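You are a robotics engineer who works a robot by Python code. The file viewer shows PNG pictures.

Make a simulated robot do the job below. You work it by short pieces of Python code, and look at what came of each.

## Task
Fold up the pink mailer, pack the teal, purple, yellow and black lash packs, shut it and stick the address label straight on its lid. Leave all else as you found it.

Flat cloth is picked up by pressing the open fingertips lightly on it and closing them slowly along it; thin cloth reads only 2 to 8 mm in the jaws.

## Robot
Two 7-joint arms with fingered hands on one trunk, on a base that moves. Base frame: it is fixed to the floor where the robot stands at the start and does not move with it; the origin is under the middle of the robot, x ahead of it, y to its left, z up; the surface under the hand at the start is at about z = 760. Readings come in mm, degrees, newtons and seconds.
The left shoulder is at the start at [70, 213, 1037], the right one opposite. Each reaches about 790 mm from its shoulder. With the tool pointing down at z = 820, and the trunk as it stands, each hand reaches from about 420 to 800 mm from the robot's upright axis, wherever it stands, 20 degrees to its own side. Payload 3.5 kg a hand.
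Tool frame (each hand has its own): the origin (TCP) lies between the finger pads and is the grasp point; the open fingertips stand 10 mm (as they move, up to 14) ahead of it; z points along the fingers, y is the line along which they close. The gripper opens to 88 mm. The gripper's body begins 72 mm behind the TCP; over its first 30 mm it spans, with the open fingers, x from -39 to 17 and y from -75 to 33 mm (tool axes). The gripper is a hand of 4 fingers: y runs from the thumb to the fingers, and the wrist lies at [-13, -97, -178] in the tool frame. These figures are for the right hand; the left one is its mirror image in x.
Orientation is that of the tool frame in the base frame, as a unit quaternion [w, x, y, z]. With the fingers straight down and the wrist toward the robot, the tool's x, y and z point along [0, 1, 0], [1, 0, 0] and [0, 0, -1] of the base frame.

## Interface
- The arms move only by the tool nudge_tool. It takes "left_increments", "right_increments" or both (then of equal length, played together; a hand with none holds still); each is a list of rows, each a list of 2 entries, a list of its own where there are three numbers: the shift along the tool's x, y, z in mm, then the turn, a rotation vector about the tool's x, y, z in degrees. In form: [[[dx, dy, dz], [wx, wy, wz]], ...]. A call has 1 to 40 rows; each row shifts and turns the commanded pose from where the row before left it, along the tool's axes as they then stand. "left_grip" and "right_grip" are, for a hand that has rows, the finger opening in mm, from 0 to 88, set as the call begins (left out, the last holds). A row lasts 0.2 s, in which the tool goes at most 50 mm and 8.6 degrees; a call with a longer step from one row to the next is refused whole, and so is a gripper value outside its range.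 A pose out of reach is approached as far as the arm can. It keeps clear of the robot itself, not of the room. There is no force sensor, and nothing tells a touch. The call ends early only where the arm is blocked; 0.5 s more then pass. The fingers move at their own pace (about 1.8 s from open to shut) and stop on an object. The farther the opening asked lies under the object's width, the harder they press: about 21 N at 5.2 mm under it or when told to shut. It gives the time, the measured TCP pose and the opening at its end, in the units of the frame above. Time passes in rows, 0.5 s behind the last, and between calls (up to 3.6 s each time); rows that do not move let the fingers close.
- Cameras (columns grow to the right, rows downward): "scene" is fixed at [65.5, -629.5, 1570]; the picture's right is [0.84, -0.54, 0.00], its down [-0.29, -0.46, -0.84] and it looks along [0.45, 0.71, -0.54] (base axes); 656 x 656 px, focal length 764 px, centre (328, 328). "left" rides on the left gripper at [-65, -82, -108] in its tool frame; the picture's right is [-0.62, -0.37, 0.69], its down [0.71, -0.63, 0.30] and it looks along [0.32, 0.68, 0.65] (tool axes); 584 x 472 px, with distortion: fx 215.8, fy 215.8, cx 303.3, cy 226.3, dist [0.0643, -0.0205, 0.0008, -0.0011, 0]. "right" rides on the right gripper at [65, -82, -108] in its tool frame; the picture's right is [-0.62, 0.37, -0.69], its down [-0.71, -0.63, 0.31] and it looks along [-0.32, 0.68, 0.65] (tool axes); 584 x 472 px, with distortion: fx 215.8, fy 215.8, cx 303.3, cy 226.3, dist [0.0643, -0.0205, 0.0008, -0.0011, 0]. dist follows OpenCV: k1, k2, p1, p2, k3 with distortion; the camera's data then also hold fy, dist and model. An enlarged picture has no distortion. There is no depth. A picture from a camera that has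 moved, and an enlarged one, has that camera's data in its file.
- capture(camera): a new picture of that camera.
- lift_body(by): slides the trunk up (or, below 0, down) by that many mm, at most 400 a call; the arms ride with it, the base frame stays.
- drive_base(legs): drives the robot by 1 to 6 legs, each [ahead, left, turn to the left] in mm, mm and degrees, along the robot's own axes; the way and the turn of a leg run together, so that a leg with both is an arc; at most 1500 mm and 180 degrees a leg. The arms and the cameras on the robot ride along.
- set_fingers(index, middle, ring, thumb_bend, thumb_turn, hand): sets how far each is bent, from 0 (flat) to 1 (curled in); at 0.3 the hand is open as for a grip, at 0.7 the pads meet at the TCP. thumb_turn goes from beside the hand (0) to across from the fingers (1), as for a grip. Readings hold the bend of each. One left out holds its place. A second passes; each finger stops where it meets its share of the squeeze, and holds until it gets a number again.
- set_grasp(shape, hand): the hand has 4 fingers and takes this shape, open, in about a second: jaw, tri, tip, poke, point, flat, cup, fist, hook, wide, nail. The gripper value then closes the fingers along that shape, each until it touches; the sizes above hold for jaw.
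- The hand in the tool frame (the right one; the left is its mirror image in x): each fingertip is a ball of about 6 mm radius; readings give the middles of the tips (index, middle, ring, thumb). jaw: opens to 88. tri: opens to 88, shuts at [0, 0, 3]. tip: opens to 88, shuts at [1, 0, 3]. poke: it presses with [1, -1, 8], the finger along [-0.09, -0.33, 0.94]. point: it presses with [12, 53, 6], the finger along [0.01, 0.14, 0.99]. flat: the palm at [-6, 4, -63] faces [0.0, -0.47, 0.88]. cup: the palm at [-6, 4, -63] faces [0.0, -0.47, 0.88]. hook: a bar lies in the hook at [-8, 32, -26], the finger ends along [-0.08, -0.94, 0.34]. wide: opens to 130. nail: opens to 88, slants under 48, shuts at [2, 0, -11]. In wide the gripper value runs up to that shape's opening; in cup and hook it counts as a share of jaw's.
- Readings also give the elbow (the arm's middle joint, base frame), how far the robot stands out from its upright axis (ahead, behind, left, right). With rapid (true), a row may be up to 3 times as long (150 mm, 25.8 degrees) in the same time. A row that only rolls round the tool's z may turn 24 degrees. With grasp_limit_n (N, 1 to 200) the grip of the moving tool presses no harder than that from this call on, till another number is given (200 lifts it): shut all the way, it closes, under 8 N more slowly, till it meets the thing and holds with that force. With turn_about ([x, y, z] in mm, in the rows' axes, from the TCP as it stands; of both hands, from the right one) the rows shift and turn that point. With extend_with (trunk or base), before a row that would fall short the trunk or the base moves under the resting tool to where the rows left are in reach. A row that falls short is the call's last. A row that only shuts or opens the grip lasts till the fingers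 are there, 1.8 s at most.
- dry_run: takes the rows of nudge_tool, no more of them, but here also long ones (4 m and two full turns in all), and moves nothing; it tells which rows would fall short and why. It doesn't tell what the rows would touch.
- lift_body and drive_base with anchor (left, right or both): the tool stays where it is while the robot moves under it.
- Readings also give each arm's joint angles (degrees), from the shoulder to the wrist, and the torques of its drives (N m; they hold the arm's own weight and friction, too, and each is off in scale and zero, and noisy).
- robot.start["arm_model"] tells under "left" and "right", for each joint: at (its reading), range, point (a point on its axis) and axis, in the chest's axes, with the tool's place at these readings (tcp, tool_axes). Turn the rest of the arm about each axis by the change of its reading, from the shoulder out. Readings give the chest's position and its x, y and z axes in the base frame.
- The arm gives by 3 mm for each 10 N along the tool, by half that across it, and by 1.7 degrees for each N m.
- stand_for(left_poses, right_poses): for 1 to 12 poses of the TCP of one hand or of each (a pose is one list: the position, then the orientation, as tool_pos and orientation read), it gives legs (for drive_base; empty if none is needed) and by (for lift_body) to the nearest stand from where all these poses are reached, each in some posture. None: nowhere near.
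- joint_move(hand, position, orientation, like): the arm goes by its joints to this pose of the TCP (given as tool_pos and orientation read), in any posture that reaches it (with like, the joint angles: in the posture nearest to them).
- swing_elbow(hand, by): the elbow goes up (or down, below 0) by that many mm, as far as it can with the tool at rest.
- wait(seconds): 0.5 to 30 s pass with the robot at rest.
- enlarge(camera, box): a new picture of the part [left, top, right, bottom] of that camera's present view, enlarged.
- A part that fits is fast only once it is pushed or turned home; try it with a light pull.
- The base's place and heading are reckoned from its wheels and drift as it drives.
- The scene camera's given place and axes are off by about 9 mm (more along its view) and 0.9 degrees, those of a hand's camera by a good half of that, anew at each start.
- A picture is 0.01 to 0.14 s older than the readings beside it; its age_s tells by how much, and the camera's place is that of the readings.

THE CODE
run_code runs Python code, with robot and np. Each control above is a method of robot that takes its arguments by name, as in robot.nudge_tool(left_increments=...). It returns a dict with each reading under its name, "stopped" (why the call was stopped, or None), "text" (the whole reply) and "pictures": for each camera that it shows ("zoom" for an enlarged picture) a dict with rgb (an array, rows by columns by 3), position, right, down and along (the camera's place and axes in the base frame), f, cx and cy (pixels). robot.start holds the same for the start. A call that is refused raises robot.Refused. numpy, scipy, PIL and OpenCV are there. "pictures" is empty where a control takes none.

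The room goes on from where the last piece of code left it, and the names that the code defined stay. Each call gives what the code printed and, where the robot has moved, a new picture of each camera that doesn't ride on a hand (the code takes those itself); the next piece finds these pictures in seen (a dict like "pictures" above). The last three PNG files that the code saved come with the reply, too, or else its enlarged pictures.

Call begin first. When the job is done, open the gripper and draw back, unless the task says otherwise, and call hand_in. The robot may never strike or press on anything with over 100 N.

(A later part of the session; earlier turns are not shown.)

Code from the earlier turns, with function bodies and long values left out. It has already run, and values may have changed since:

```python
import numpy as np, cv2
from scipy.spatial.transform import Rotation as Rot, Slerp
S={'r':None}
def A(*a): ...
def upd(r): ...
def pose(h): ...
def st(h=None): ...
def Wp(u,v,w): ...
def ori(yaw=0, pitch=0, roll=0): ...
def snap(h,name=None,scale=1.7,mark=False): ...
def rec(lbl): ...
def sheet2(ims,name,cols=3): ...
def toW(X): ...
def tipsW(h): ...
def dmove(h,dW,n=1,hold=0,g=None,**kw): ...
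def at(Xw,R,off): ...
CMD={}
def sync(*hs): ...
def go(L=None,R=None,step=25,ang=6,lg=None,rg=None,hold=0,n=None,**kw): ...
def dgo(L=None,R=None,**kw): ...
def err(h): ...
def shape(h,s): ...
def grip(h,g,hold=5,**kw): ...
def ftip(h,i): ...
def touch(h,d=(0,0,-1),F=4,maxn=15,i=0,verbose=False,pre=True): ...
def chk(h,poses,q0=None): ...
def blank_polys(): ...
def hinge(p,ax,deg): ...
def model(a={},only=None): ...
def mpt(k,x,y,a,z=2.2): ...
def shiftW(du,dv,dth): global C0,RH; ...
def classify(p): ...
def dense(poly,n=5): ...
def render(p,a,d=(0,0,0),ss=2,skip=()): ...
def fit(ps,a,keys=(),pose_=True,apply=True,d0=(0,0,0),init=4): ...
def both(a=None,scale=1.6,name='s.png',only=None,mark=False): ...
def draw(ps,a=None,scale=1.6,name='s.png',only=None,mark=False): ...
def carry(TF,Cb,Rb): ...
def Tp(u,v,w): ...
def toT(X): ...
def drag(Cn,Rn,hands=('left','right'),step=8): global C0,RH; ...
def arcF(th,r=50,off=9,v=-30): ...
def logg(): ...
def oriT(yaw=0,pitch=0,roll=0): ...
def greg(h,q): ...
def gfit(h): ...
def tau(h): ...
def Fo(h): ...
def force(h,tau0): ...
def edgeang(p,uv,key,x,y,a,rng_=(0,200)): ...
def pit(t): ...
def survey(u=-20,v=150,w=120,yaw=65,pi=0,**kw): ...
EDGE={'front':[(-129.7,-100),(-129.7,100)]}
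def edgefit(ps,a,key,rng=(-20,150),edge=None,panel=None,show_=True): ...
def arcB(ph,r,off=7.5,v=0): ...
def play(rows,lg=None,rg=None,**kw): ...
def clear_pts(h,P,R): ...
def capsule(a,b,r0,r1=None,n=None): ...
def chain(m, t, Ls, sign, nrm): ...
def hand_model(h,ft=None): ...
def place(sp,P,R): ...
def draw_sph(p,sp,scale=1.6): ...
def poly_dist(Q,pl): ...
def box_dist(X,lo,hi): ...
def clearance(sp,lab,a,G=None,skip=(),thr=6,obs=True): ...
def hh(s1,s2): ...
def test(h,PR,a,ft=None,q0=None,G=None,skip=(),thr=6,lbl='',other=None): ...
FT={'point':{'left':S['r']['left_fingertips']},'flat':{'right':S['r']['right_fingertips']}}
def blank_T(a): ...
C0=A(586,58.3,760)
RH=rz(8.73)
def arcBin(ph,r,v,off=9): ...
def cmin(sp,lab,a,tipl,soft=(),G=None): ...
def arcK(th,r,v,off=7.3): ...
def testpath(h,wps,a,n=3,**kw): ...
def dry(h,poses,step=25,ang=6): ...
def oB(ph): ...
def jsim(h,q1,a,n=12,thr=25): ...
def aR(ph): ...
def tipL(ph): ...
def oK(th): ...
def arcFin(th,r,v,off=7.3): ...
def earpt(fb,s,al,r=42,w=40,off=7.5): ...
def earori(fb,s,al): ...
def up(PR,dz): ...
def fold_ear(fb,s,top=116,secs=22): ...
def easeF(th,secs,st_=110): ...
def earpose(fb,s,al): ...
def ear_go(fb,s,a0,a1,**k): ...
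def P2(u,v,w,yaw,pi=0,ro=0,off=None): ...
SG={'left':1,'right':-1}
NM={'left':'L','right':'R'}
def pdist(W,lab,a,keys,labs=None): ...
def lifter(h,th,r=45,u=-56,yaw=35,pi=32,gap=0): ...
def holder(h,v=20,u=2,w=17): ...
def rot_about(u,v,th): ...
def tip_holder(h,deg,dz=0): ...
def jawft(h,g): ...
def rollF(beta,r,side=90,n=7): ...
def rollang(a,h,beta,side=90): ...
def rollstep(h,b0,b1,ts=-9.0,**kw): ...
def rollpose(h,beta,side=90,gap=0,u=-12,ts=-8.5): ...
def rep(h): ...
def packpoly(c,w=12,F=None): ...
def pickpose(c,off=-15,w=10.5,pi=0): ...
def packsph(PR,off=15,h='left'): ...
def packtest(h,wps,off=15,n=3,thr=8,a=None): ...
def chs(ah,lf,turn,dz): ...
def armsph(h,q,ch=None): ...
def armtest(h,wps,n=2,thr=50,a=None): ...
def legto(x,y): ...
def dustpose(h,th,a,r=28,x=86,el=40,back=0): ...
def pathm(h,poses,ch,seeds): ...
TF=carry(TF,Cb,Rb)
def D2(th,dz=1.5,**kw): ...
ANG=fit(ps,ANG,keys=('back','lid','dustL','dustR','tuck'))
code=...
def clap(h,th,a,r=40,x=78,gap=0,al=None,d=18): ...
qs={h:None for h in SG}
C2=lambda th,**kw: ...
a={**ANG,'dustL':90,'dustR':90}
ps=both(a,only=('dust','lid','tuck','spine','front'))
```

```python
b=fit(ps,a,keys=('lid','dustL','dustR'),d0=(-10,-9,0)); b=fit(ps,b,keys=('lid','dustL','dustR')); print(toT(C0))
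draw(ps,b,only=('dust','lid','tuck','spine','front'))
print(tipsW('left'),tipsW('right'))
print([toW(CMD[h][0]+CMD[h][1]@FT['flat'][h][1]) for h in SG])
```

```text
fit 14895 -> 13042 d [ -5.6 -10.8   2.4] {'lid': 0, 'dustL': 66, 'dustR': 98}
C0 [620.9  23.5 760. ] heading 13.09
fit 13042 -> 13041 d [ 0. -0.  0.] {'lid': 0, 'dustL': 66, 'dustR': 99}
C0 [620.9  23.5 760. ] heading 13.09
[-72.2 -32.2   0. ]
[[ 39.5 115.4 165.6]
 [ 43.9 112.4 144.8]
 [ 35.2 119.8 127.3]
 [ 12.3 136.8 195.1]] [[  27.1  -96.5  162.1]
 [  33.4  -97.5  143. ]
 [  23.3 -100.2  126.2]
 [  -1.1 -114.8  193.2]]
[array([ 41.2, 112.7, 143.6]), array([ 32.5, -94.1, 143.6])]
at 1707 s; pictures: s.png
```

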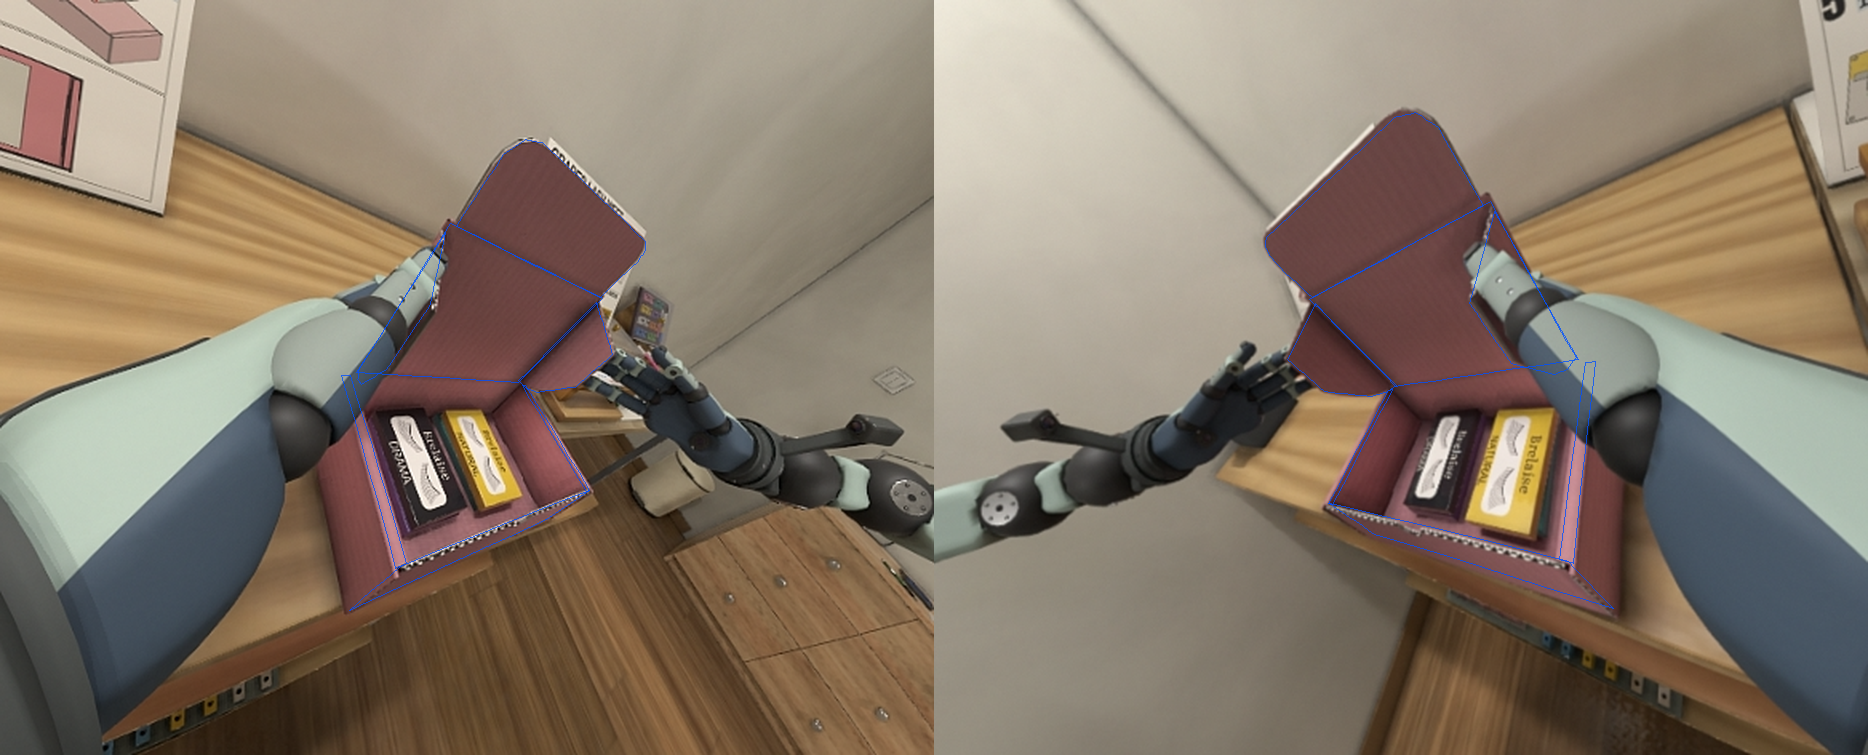

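```python
ANG=b
for k in range(3):
    dgo(R=(1.0,5,0),hold=2); ps=[snap('left'),snap('right')]; ANG=fit(ps,ANG,keys=('lid','dustL','dustR'),init=3); print(Fo('left'),Fo('right'),tipsW('left')[1],tipsW('right')[1])
    if ANG['dustR']>109: break
draw(ps,ANG,only=('dust','lid','tuck','spine','front'))
```

```text
fit 13803 -> 13008 d [-1.9 -2.1  1.4] {'lid': -1, 'dustL': 61, 'dustR': 110}
C0 [619.6  21.  760. ] heading 14.45
[-0.9 -3.   0.7] [ 1.4  5.3 -0.8] [ 46.4 113.6 145.1] [ 32.3 -90.8 142.3]
at 1709 s; pictures: scene, s.png
```

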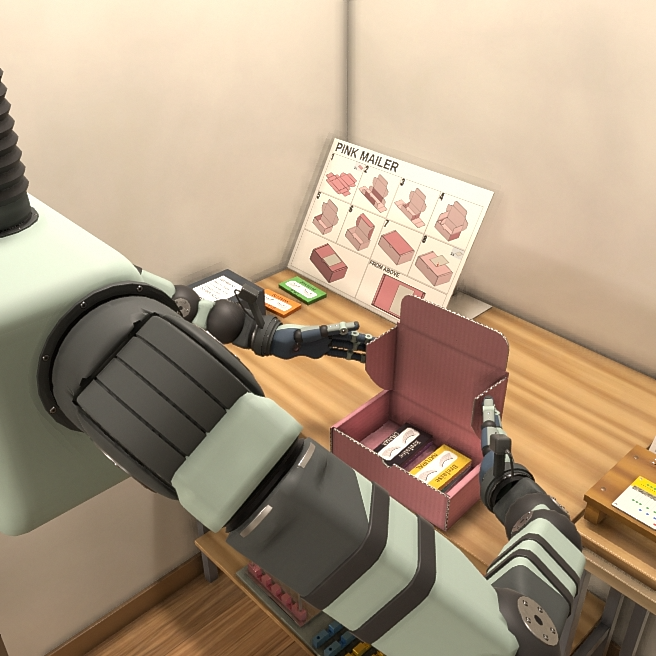

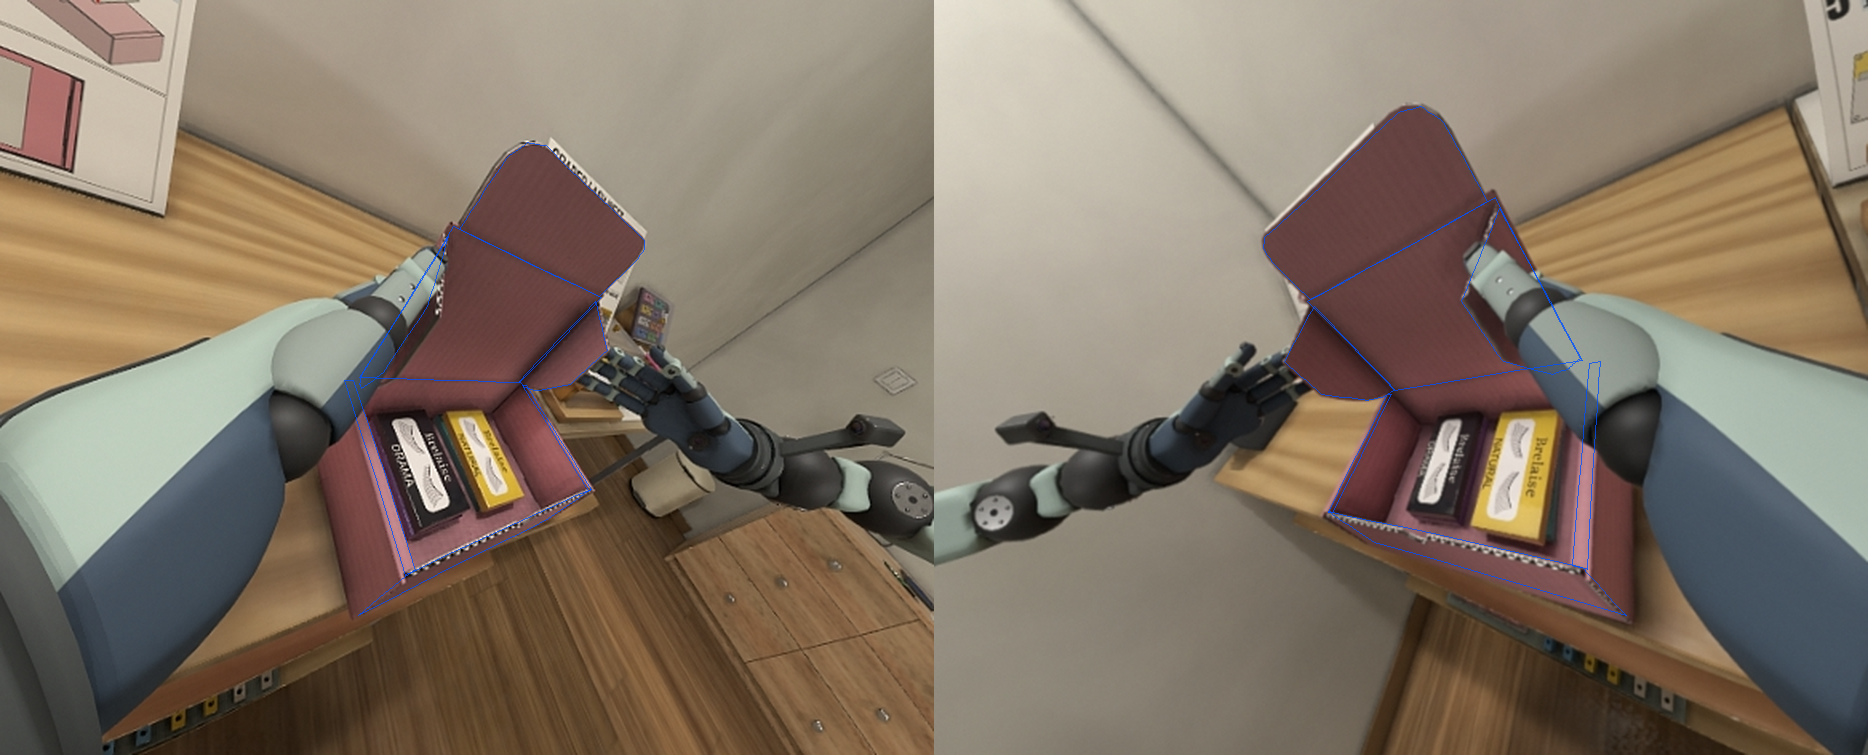

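```python
upd(robot.wait(seconds=28))
ps=[snap('left'),snap('right')]; ANG=fit(ps,ANG,keys=('lid','dustL','dustR'),init=3); print(Fo('left'),Fo('right'))
dgo(L=(2,3,0),R=(0,-18,0),step=4); dgo(L=(0,12,0),R=(0,-12,0),step=6,hold=2)
ps=[snap('left'),snap('right')]; ANG=fit(ps,{**ANG,'dustR':90,'dustL':58},keys=('lid','dustL','dustR'),init=3); print(toT(C0))
draw(ps,ANG,only=('dust','lid','tuck','spine','front'))
```

```text
fit 22865 -> 13508 d [-15.3   4.9   7.6] {'lid': 1, 'dustL': 48, 'dustR': 113}
C0 [603.5  22.  760. ] heading 22.06
[ 0.  -0.8 -0.1] [1.9 3.5 0.5]
fit 11985 -> 11859 d [0.5 0.  0.4] {'lid': 0, 'dustL': 54, 'dustR': 94}
C0 [603.9  22.2 760. ] heading 22.43
[-89.2 -30.5   0. ]
at 1739 s; pictures: scene, s.png
```

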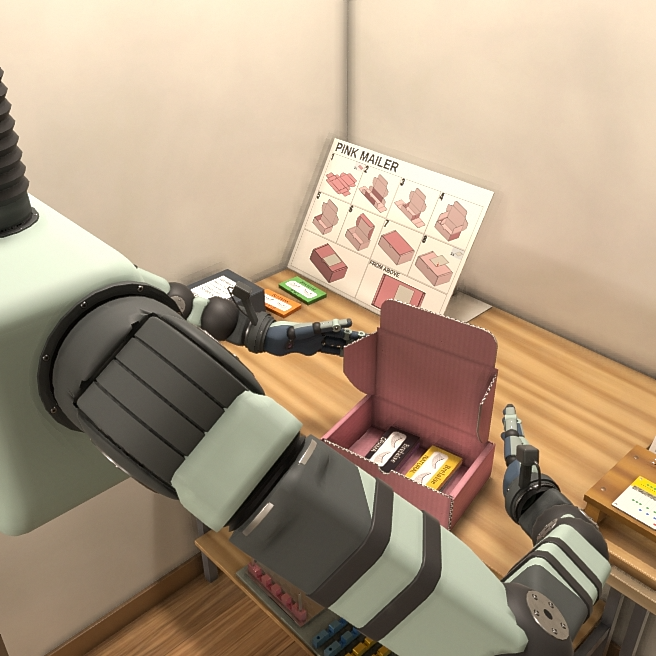

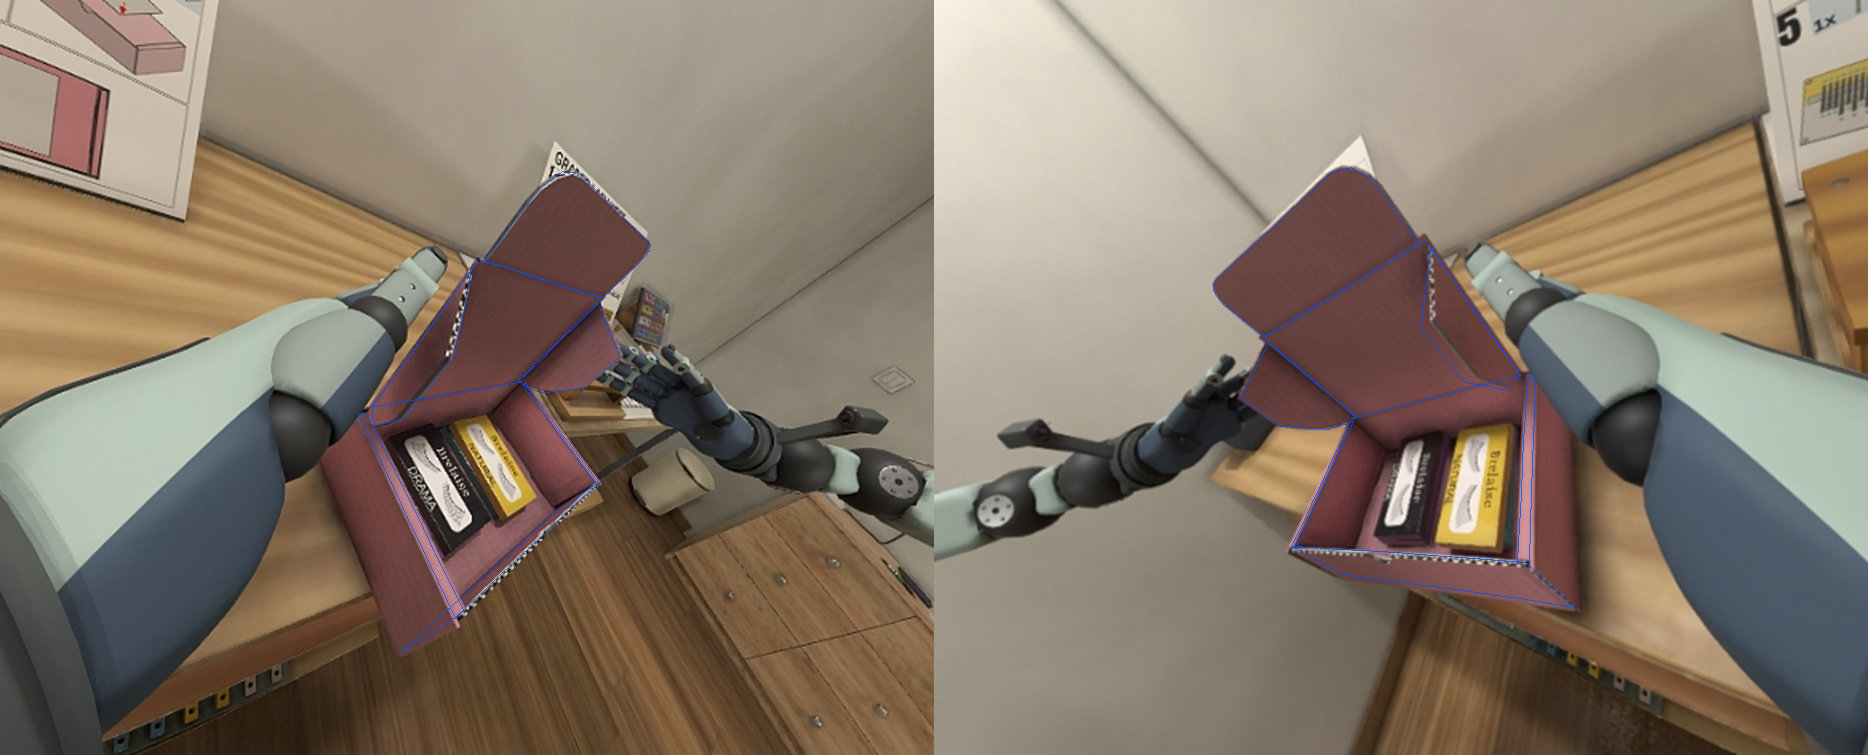

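```python
for s_,n_ in ((1,'L'),(-1,'R')): EDGE['dust'+n_]=[(236,s_*141.5),(249,s_*102.5)]
b=edgefit(ps,ANG,'dustR',rng=(60,120)); b=edgefit(ps,b,'dustL',rng=(30,90)); b=edgefit(ps,b,'front',rng=(75,110))
ANG=b
def wallpinch(v=-55,w=45,pi=0): return (Wp(-66.2,v,w),ori(0,pi,0))
WP=wallpinch()
pr=(CMD['right'][0]+RH@A(-40,-50,20),CMD['right'][1]); pr2=(Wp(-110,-130,170),ori(25,10,0))
testpath('right',[pr,pr2],ANG,n=2,thr=20); 
q=None
for PR in (pr2,up(WP,70),WP): q,_=test('right',PR,ANG,ft=jawft('right',24),q0=q,thr=12)
dry('right',[pr,pr2,up(WP,70),WP])
```

```text
dustR 86.5 each [60.  86.5] [ 7.  12.8]
dustL 52.5 each [52.5 30. ] [15.8  3.9]
front 91.5 each [92. 91.] [18.1 17.3]
0.5 r e0 m22 [30, 55, 125, 79, 16, -41, -44] {} 
1.0 r e0 m20 [28, 59, 127, 81, 15, -44, -43] {} 
1.5 r e0 m33 [44, 68, 114, 100, 25, -17, -72] {} 
2.0 r e0 m23 [51, 68, 109, 121, 31, 22, -98] {} 
 r e0 m23 [54, 69, 105, 121, 30, 22, -98] {} 
 r e0 m30 [56, 39, 104, 107, 54, 52, -61] {} 
 r e0 m46 [51, 38, 96, 98, 29, 50, -79] {'t1/front': 10, 't0/front': 10, 't2/front': 11, 't3/front': 11} 
every row is in reach
at 1739 s; pictures: scene
```

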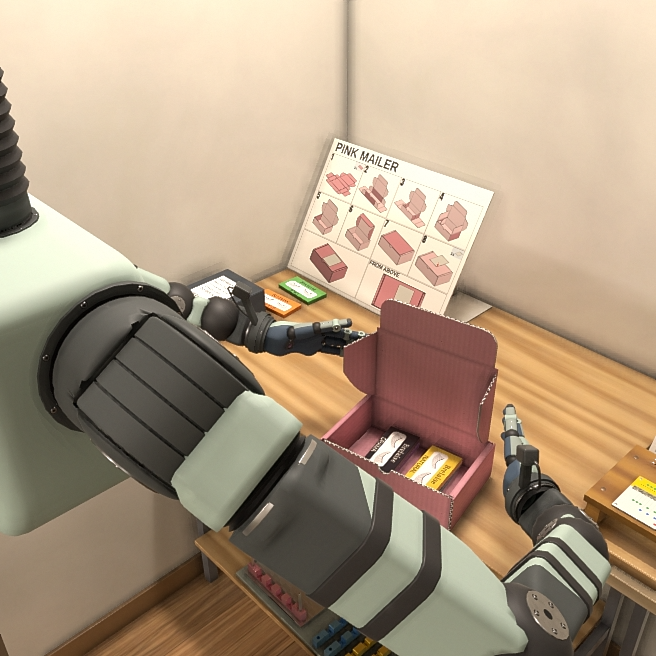

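```python
pl=(CMD['left'][0]+RH@A(-20,70,30),CMD['left'][1]); test('left',pl,ANG,thr=30)
go(L=pl,R=[pr,pr2]); shape('right','jaw'); grip('right',24,hold=3)
go(R=up(WP,60)); go(R=WP,step=10,hold=1); print(tipsW('right'))
grip('right',0,hold=6); print(S['r']['right_grip_width'],Fo('right'))
Cn=Tp(-50,-15,0); Rn=TF[1].copy()
drag(Cn,Rn,hands=('right',),step=5); go(R=CMD['right'],hold=2); print(Fo('right'))
ps=[snap('left'),snap('right')]; ANG=fit(ps,ANG,keys=('lid',)); draw(ps,ANG); print(toT(C0))
```

```text
l e0 m46 [40, 63, 101, 93, -6, -32, -31] {} 
[[-46.  -51.7  40.6]
 [-47.3 -65.7  41.4]
 [-46.  -79.2  43.7]
 [-84.  -56.1  41. ]]
0.0 [ 1.   0.1 -0.3]
[-0.2 -0.5  0.8]
fit 16169 -> 13894 d [ 1.  -1.5 -2.7] {'lid': 0}
C0 [641.  43. 760.] heading 7.38
[-49.  -16.5   0. ]
at 1755 s; pictures: scene, s.png
```

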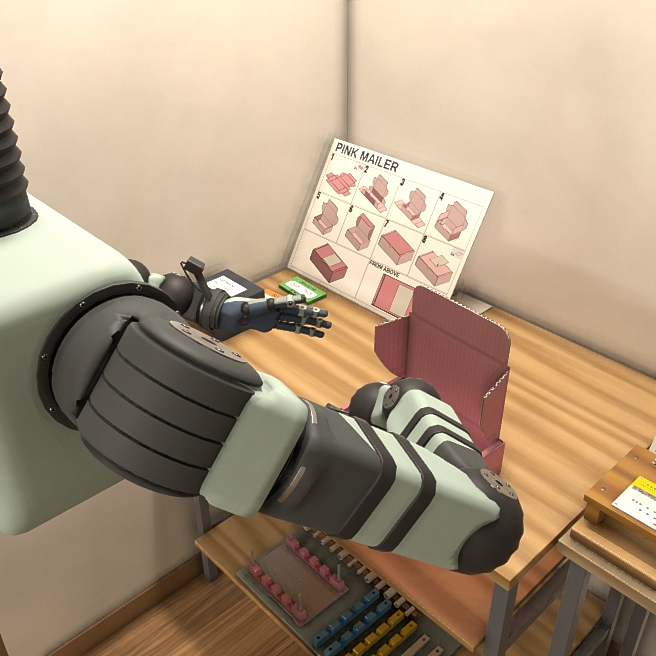

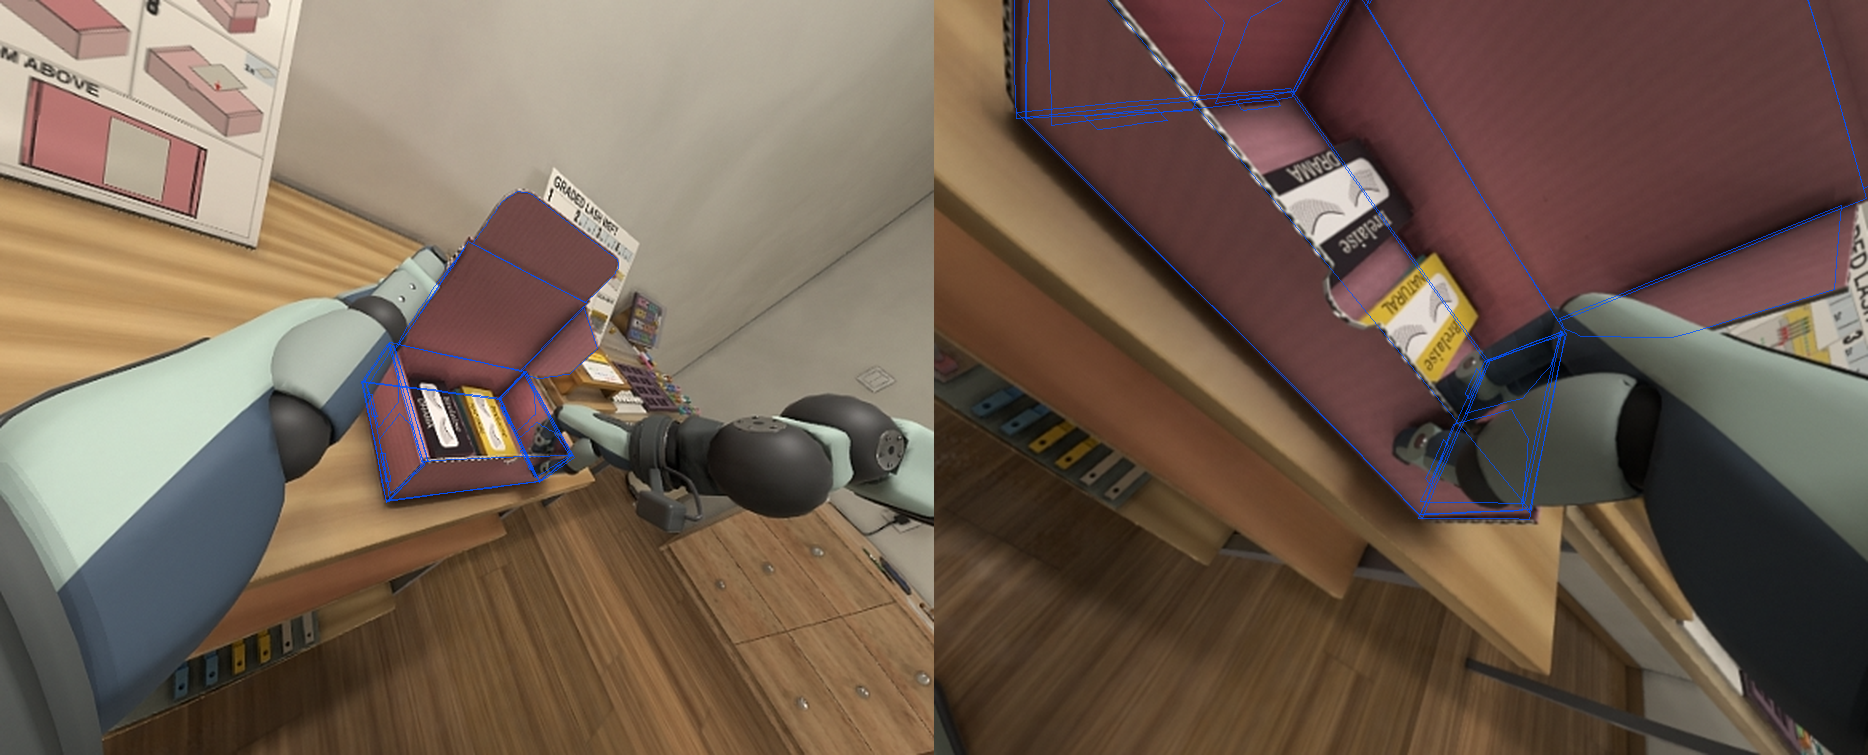

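```python
code='''
def dustpose2(h,th,a,r=40,x=84,el=52,back=0):
    s=SG[h]; k='dust'+NM[h]; T=blank_T({**a,k:th})[k]; Rm=T[:3,:3]
    X=(T@A(129.7+x,s*(96.5+r),1.2,1))[:3]; e=Rm@A(0,s,0); upv=Rm@A(1,0,0); n=Rm@A(0,0,1)
    z=-(np.cos(np.radians(el))*e+np.sin(np.radians(el))*upv); R=RH@np.c_[np.cross(n,z),n,z]
    return at(X,R,(0,0,3+back))
'''
open('/workdir/lib25.py','w').write(code); exec(code)
HWs=place(hand_model('right')[0],*pose('right'))
th0=ANG['dustL']
pm=(Wp(-40,210,200),ori(-85,15,0))
q=None
q,_=test('left',pm,ANG,ft=jawft('left',36),q0=[100,47,54,95,24,-10,-95])
for th,bk,g in ((th0,65,36),(th0,0,36),(th0,0,2),(75,0,2),(95,0,2),(113,0,2),(90,0,24),(90,60,24)):
    q,W=test('left',dustpose2('left',th,ANG,back=bk),{**ANG,'dustL':th},ft=jawft('left',g),q0=q,lbl='%d/%d'%(th,bk),thr=10,other=HWs)
testpath('left',[pm],ANG,n=3,thr=30)
dry('left',[pm,dustpose2('left',th0,ANG,back=65),dustpose2('left',th0,ANG),dustpose2('left',85,ANG),dustpose2('left',113,ANG)])
```

```text
l e0 m53 [95, 41, 53, 68, 14, -54, -119] {} 
52/65 l e0 m16 [97, 29, 43, 64, -3, -54, -156] {} hh 155
52/0 l e0 m17 [84, 18, 48, 41, -5, -61, -155] {} hh 146
52/0 l e0 m17 [84, 18, 48, 41, -5, -61, -155] {'t3/dustL': -1, 't0/dustL': 0, 't1/dustL': 0, 't2/dustL': 1, 'f0/dustL': 9} hh 158
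75/0 l e0 m27 [90, 28, 50, 70, -1, -25, -145] {'t3/dustL': -1, 't0/dustL': 0, 't1/dustL': 0, 't2/dustL': 1, 'f0/dustL': 9} hh 138
95/0 l e0 m38 [90, 28, 54, 83, 4, 2, -134] {'t3/dustL': -1, 't0/dustL': 0, 't1/dustL': 0, 't2/dustL': 1, 'f0/dustL': 9} hh 125
113/0 l e0 m47 [89, 24, 58, 86, 12, 23, -119] {'t3/dustL': -1, 't0/dustL': 0, 't1/dustL': 0, 't2/dustL': 1, 'f0/dustL': 9} hh 76
90/0 l e0 m35 [91, 28, 52, 80, 2, -5, -137] {} hh 122
90/60 l e0 m37 [100, 35, 51, 96, 6, 1, -135] {} hh 120
0.3 l e0 m55 [59, 56, 92, 78, 9, -49, -64] {} 
0.7 l e0 m58 [79, 48, 73, 68, 17, -57, -94] {} 
1.0 l e0 m51 [95, 41, 54, 68, 16, -54, -121] {} 
every row is in reach
at 1755 s; pictures: scene
```

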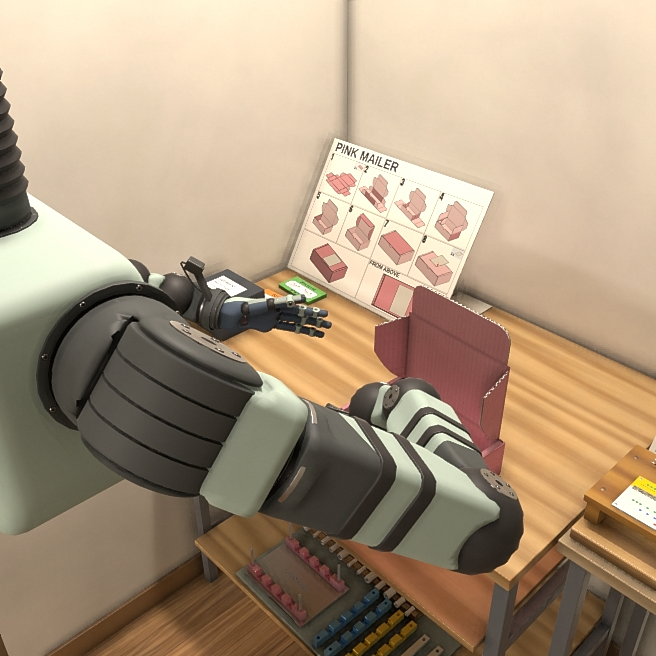

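```python
for k in range(6):
    dgo(R=(0,0,-1.5),hold=1); f=Fo('right')
    if f[2]<-7: break
print(f)
go(L=pm); shape('left','jaw'); grip('left',36,hold=2)
go(L=dustpose2('left',th0,ANG,back=65)); go(L=dustpose2('left',th0,ANG),step=12,hold=2)
ps=both(ANG,only=('dust','lid','tuck','spine','front')); print(tipsW('left'))
```

```text
[ 2.4  1.9 -8. ]
[[ 20.3 103.1 148.2]
 [ 29.1  96.  156.5]
 [ 36.4  90.5 167.4]
 [ 53.3 140.1 150.5]]
at 1767 s; pictures: scene, s.png
```

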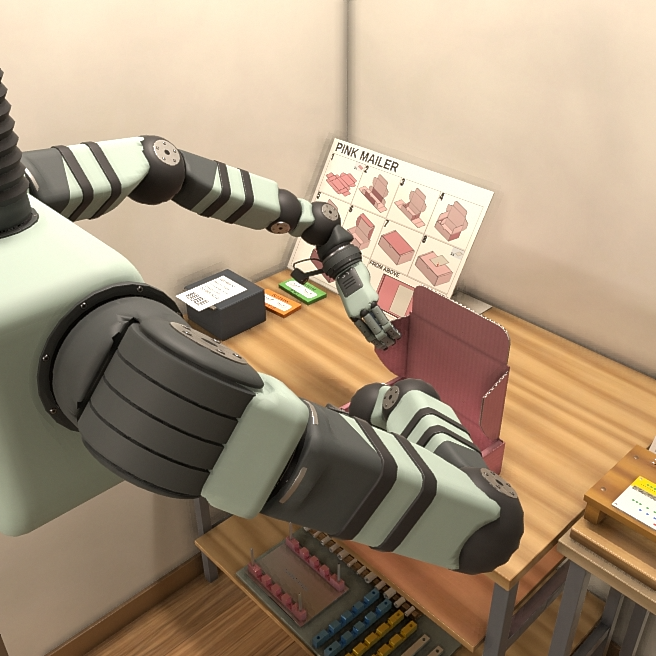

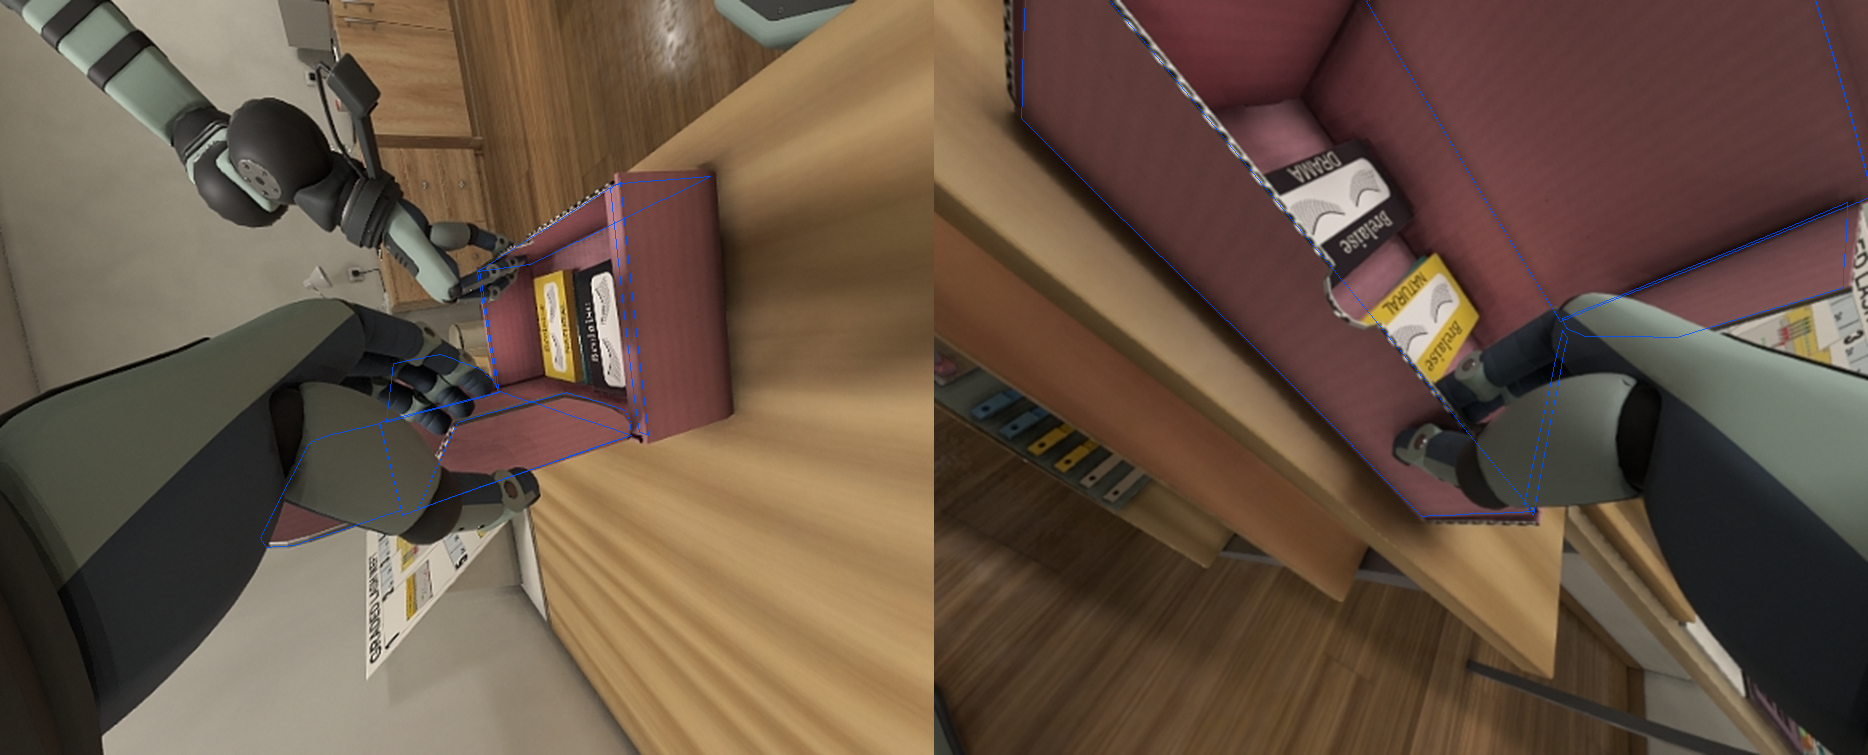

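```python
grip('left',0,hold=7); print(S['r']['left_grip_width'],Fo('left'))
A0=dict(ANG); Cg,Rg=C0.copy(),RH.copy()
for th in (62,72,82,92,105):
    go(L=dustpose2('left',th,A0),ang=3,step=6,hold=1); print(th,Fo('left'),Fo('right'))
ps=[snap('left'),snap('right')]; b=fit(ps,{**ANG,'dustL':105},keys=('lid',),apply=False); b=edgefit(ps[:1],b,'dustL',rng=(70,130),edge=[(186,150.5),(225,150.5)]); draw(ps,b,only=('dust','lid','tuck','spine','front'))
```

```text
0.0 [-0.1  1.7 -0.3]
62 [ 0.   2.  -2.2] [  1.3   1.  -10.3]
72 [ 0.1  1.3 -1.7] [-0.1  0.5 -7.8]
82 [ 0.5  0.4 -1.8] [ 0.3  0.4 -8.3]
92 [ 1.1  0.5 -2.4] [ 1.1  0.1 -8. ]
105 [ 1.5 -1.  -2.4] [ 2.1 -0.  -8.8]
fit 19602 -> 18449 d [-1.   0.6  0. ] {'lid': 2}
dustL 110.0 each [110.] [6.]
at 1777 s; pictures: scene, s.png
```

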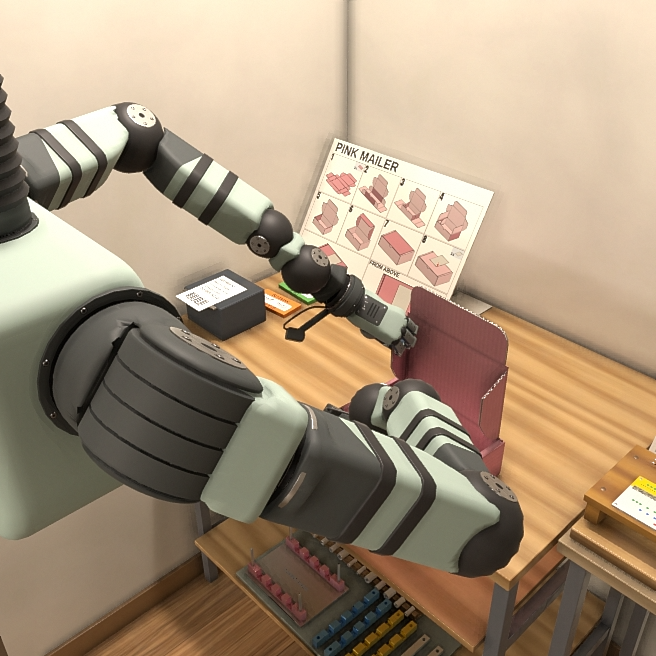

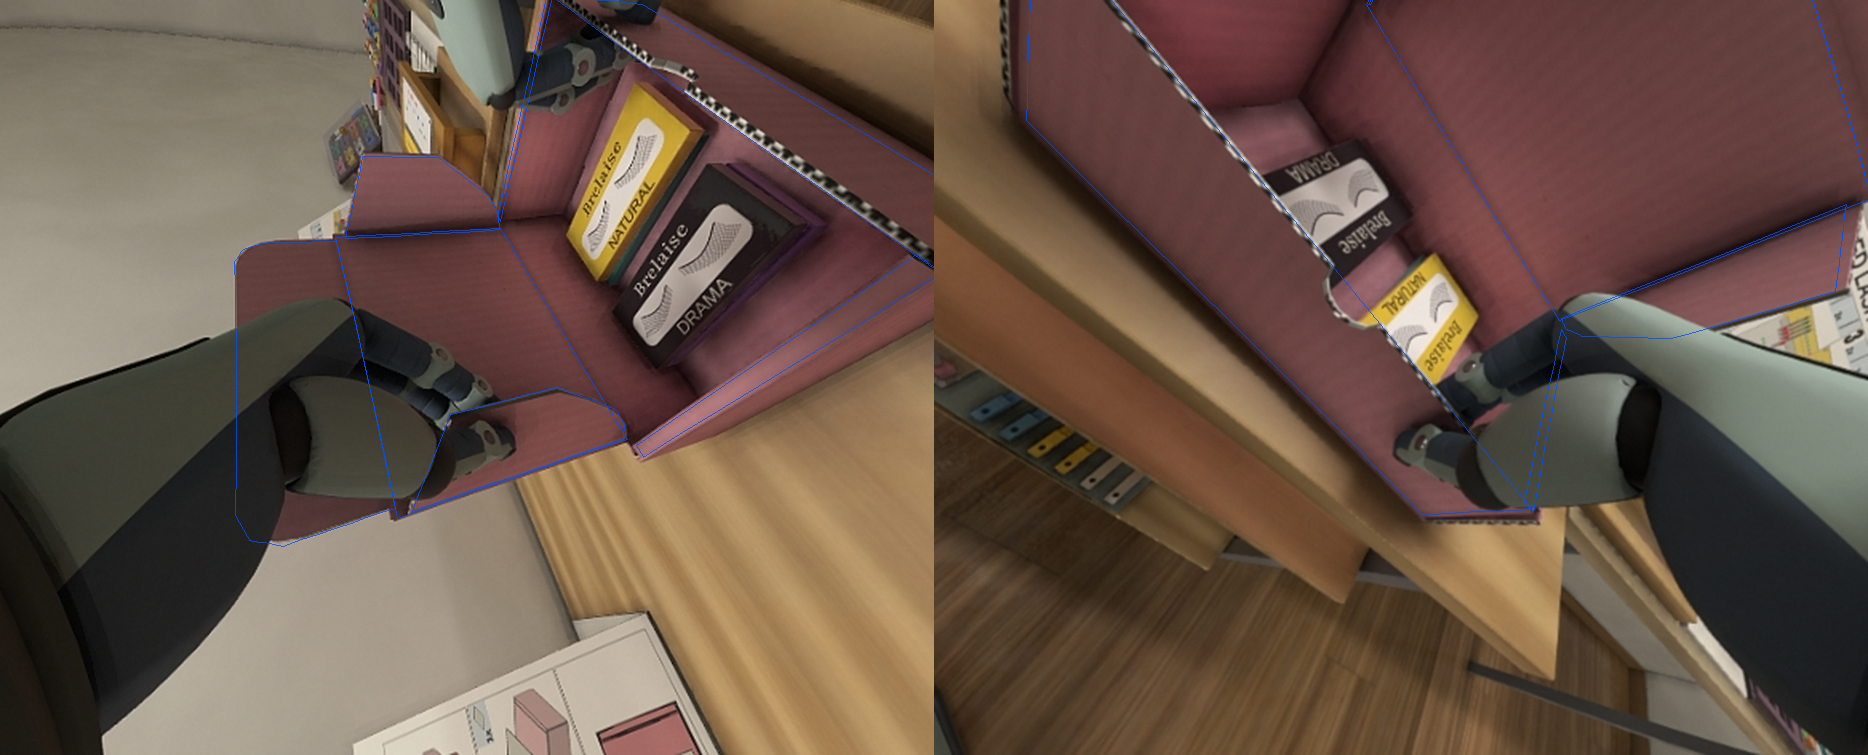

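```python
go(L=dustpose2('left',110,A0),ang=3,step=6,hold=1)
upd(robot.wait(seconds=28))
for th in (100,90): go(L=dustpose2('left',th,A0),ang=3,step=6)
grip('left',30,hold=4)
go(L=dustpose2('left',90,A0,back=70),step=12,hold=2)
ps=[snap('left'),snap('right')]; b=fit(ps,{**ANG,'dustL':90},keys=('lid',)); b=edgefit(ps[:1],b,'dustL',rng=(70,130),edge=[(186,150.5),(225,150.5)]); b=edgefit(ps[:1],b,'dustL',rng=(70,130)); draw(ps,b,only=('dust','lid','tuck','spine','front'))
```

```text
fit 13263 -> 12724 d [-0.7  1.  -0. ] {'lid': 1}
C0 [640.2  43.9 760. ] heading 7.35
dustL 89.5 each [89.5] [6.5]
dustL 91.5 each [91.5] [12.]
at 1812 s; pictures: scene, s.png
```

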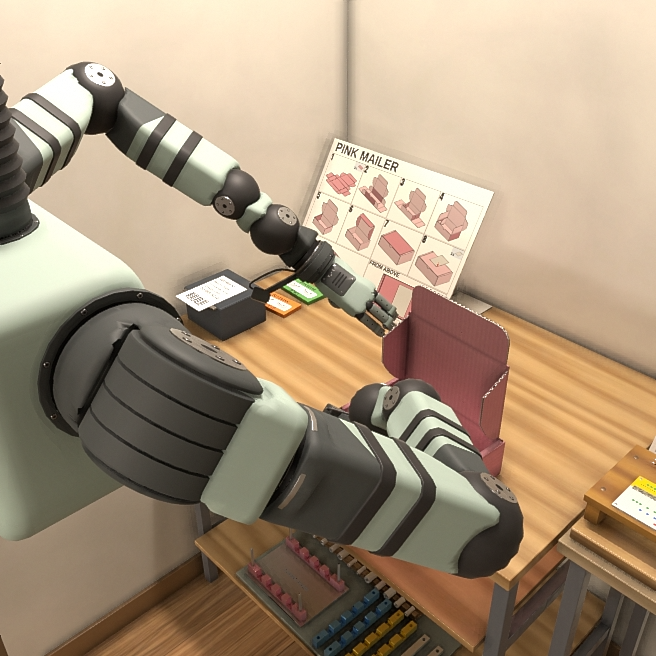

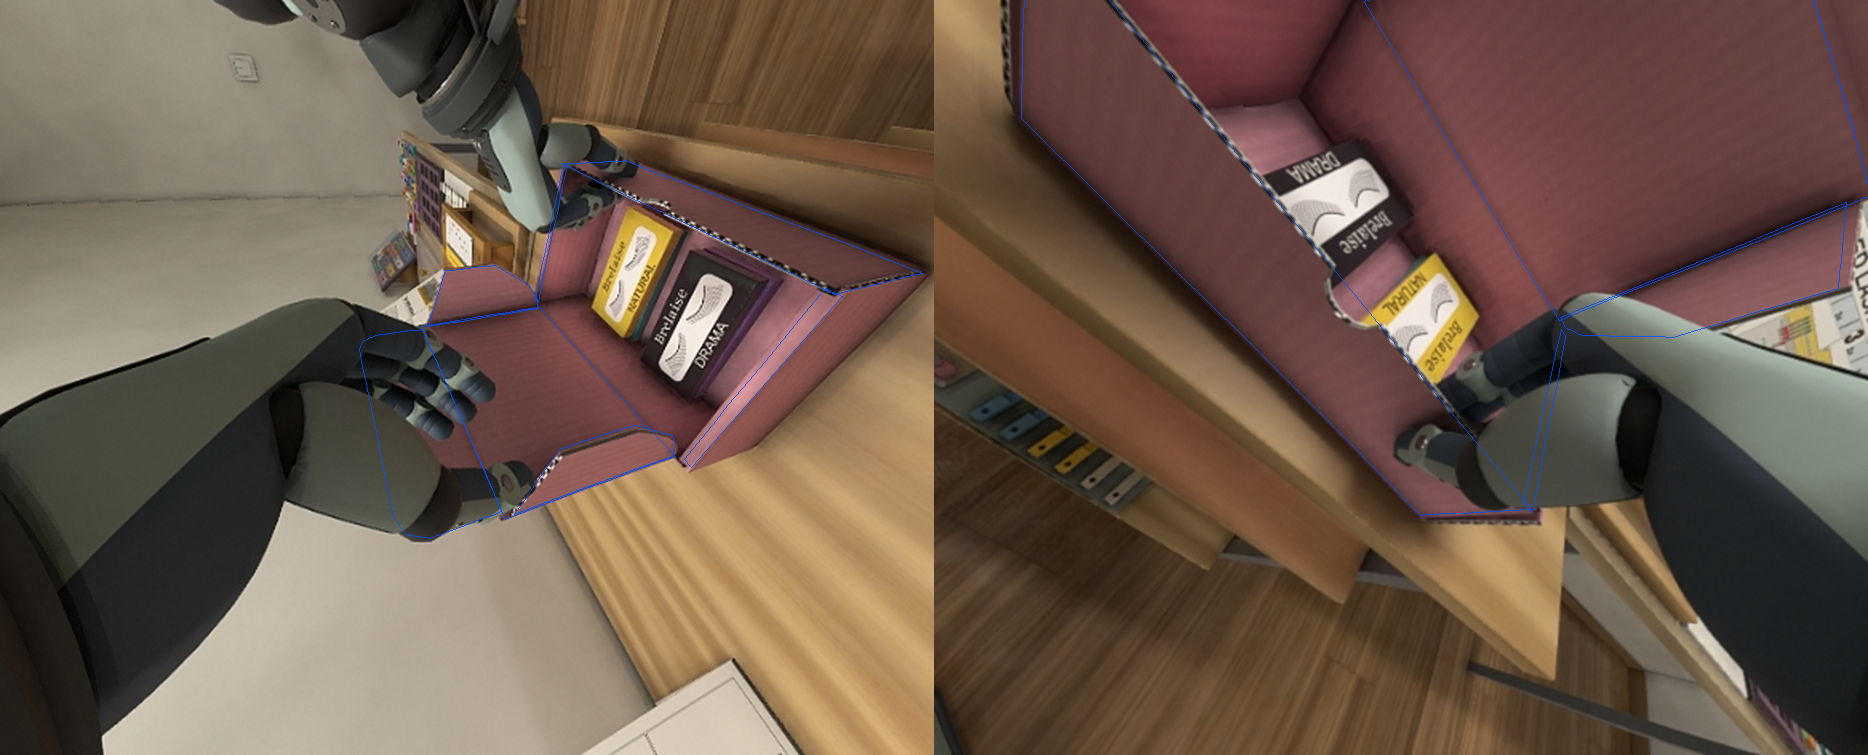

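```python
ANG=b; ANG['dustL']=90
code='''
def tuckpose(h,be,la,lead,a,r=42,v=35,back=0,lean=0):
    T=blank_T({**a,'lid':la,'tuck':be})['tuck']; X=(T@A(257.5+r,v,1.2,1))[:3]
    ab=a['back']-90+la+be
    R=ori(0,ab+lead,0)@Rot.from_rotvec([0,np.radians(lean),0]).as_matrix()
    return at(X,R,(0,0,3+back))
'''
open('/workdir/lib26.py','w').write(code); exec(code)
for lean in (25,-25):
    R=ori(0,0,0)@Rot.from_rotvec([0,np.radians(lean),0]).as_matrix(); print(lean,RH.T@R[:,2])
WP2=(Wp(-66.2,-48,47),ori(0,0,0)@Rot.from_rotvec([0,np.radians(25),0]).as_matrix())
q,HWs=test('right',WP2,ANG,ft=jawft('right',16),thr=8)
l0=ANG['lid']
TP=[(0,l0,20),(10,-1,20),(20,-3,20),(30,-5,18),(45,-8,12),(60,-10,5),(75,-12,-3),(90,-12,-10)]
q=None
q,_=test('left',tuckpose('left',0,l0,20,ANG,back=50),ANG,ft=jawft('left',36),q0=q,other=HWs)
for be,la,ld in TP:
    q,W=test('left',tuckpose('left',be,la,ld,ANG),{**ANG,'lid':la,'tuck':be},ft=jawft('left',2),q0=q,lbl='%d'%be,thr=10,other=HWs,skip=('t0','t1','t2','t3'))
```

```text
25 [ 0.   0.4 -0.9]
-25 [-0.  -0.4 -0.9]
 r e0 m46 [45, 38, 101, 94, 16, 38, -66] {'t1/front': 6, 't0/front': 6, 't3/front': 7, 't2/front': 8, 'f2/spineR': 8, 'f2/innerR': 8} 
 l e0 m26 [93, 15, 85, 86, 58, 48, -35] {} hh 145
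0 l e0 m37 [89, 14, 80, 80, 45, 48, -42] {'f0/tuck': 4, 'f2/tuck': 7, 'f1/tuck': 9} hh 121
10 l e0 m38 [89, 15, 73, 86, 34, 57, -44] {'f0/tuck': 4, 'f2/tuck': 7, 'f1/tuck': 9} hh 101
20 l e0 m37 [91, 14, 62, 89, 19, 64, -46] {'f0/tuck': 4, 'f2/tuck': 7, 'f1/tuck': 9} hh 79
30 l e0 m34 [93, 11, 52, 89, 8, 69, -45] {'f0/tuck': 4, 'f2/tuck': 7, 'f1/tuck': 9} hh 63
45 l e0 m29 [95, 6, 42, 88, 0, 75, -43] {'f0/tuck': 6, 'f2/tuck': 9} hh 47
60 l e0 m23 [94, 0, 33, 85, -7, 81, -39] {'f0/tuck': 8} hh 32
75 l e0 m19 [92, -4, 27, 81, -10, 86, -36] {'f0/tuck': 9} hh 25
90 l e0 m13 [87, -10, 19, 74, -12, 93, -32] {} hh 19
at 1812 s; pictures: none, as the robot has not moved
```

```python
VT=58
grip('right',16,hold=3); go(R=up(CMD['right'],6)); go(R=WP2,step=6,ang=5,hold=1); grip('right',0,hold=5)
for k in range(7):
    dgo(R=(0,0,-1.5),hold=1); f=Fo('right')
    if f[2]<-7: break
print(f,tipsW('right'))
pa=(Wp(-40,130,290),ori(-45,15,0)); pb=tuckpose('left',0,l0,20,ANG,back=50,v=VT)
HWs=place(hand_model('right')[0],*pose('right'))
testpath('left',[pa,pb],ANG,n=3,thr=15,ft=jawft('left',36),other=HWs)
dry('left',[pa,pb]+[tuckpose('left',be,la,ld,ANG,v=VT) for be,la,ld in TP])
```

```text
[ 2.9  3.8 -7.1] [[-63.7 -40.1  47.1]
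 [-64.3 -54.6  40.4]
 [-64.4 -68.   38.1]
 [-73.6 -45.8  45.1]]
0.3 l e0 m42 [106, 40, 50, 102, 8, 2, -115] {} hh 154
0.7 l e0 m39 [109, 45, 54, 105, 13, 2, -97] {} hh 176
1.0 l e0 m36 [111, 49, 57, 108, 19, 1, -79] {} hh 196
1.3 l e0 m37 [109, 41, 59, 107, 22, 19, -64] {} hh 192
1.7 l e0 m42 [107, 30, 62, 102, 33, 33, -45] {} hh 163
2.0 l e0 m34 [104, 16, 67, 90, 50, 40, -25] {} hh 158
every row is in reach
at 1819 s; pictures: scene
```

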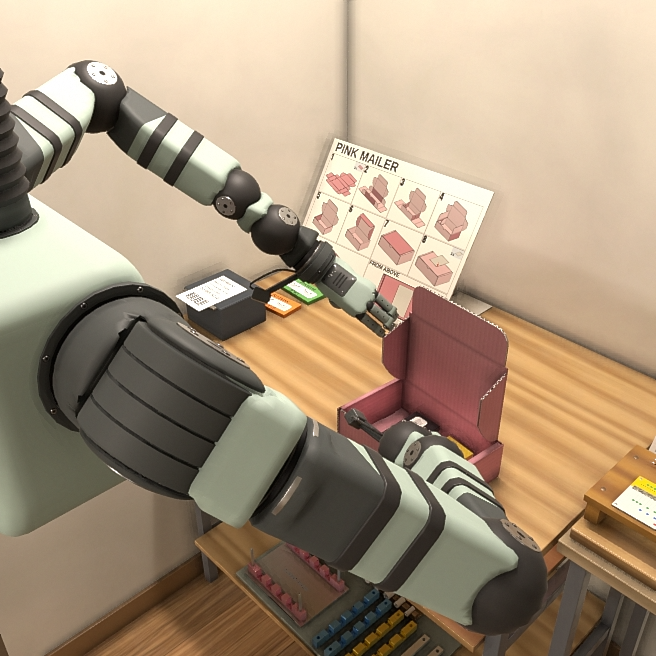

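```python
go(L=pa,lg=36,hold=2)
ps=[snap('left'),snap('right')]; ANG=fit(ps,ANG,keys=('lid','tuck')); l0=ANG['lid']; t0_=ANG['tuck']
go(L=tuckpose('left',t0_,l0,20,ANG,back=50,v=VT)); 
P1=tuckpose('left',t0_,l0,20,ANG,v=VT); go(L=up(P1,35),step=12); go(L=P1,step=8,hold=2)
ps=both(ANG,only=('dust','lid','tuck','spine','front')); print(tipsW('left')); st()
```

```text
fit 17297 -> 14627 d [-1.5 -0.7 -1.7] {'lid': 1, 'tuck': 3}
C0 [638.7  43.  760. ] heading 5.65
[[ 87.2  51.  243.4]
 [ 87.6  66.4 242.8]
 [ 86.8  79.6 246.1]
 [ 43.2  56.5 225.5]]
left P [697.3 105.7 997.1] y [0.92, 0.09, 0.39] z [0.39, 0.04, -0.92] g 34.6 jaw j [98, 14, 62, 86, 36, 45, -33] el [378, 281, 1277]
right P [579.7 -12.1 806.2] y [0.99, 0.13, 0.0] z [-0.05, 0.42, -0.91] g 0.0 jaw j [43, 37, 101, 93, 15, 38, -68] el [376, -358, 1071]
at 1827 s; pictures: scene, s.png
```

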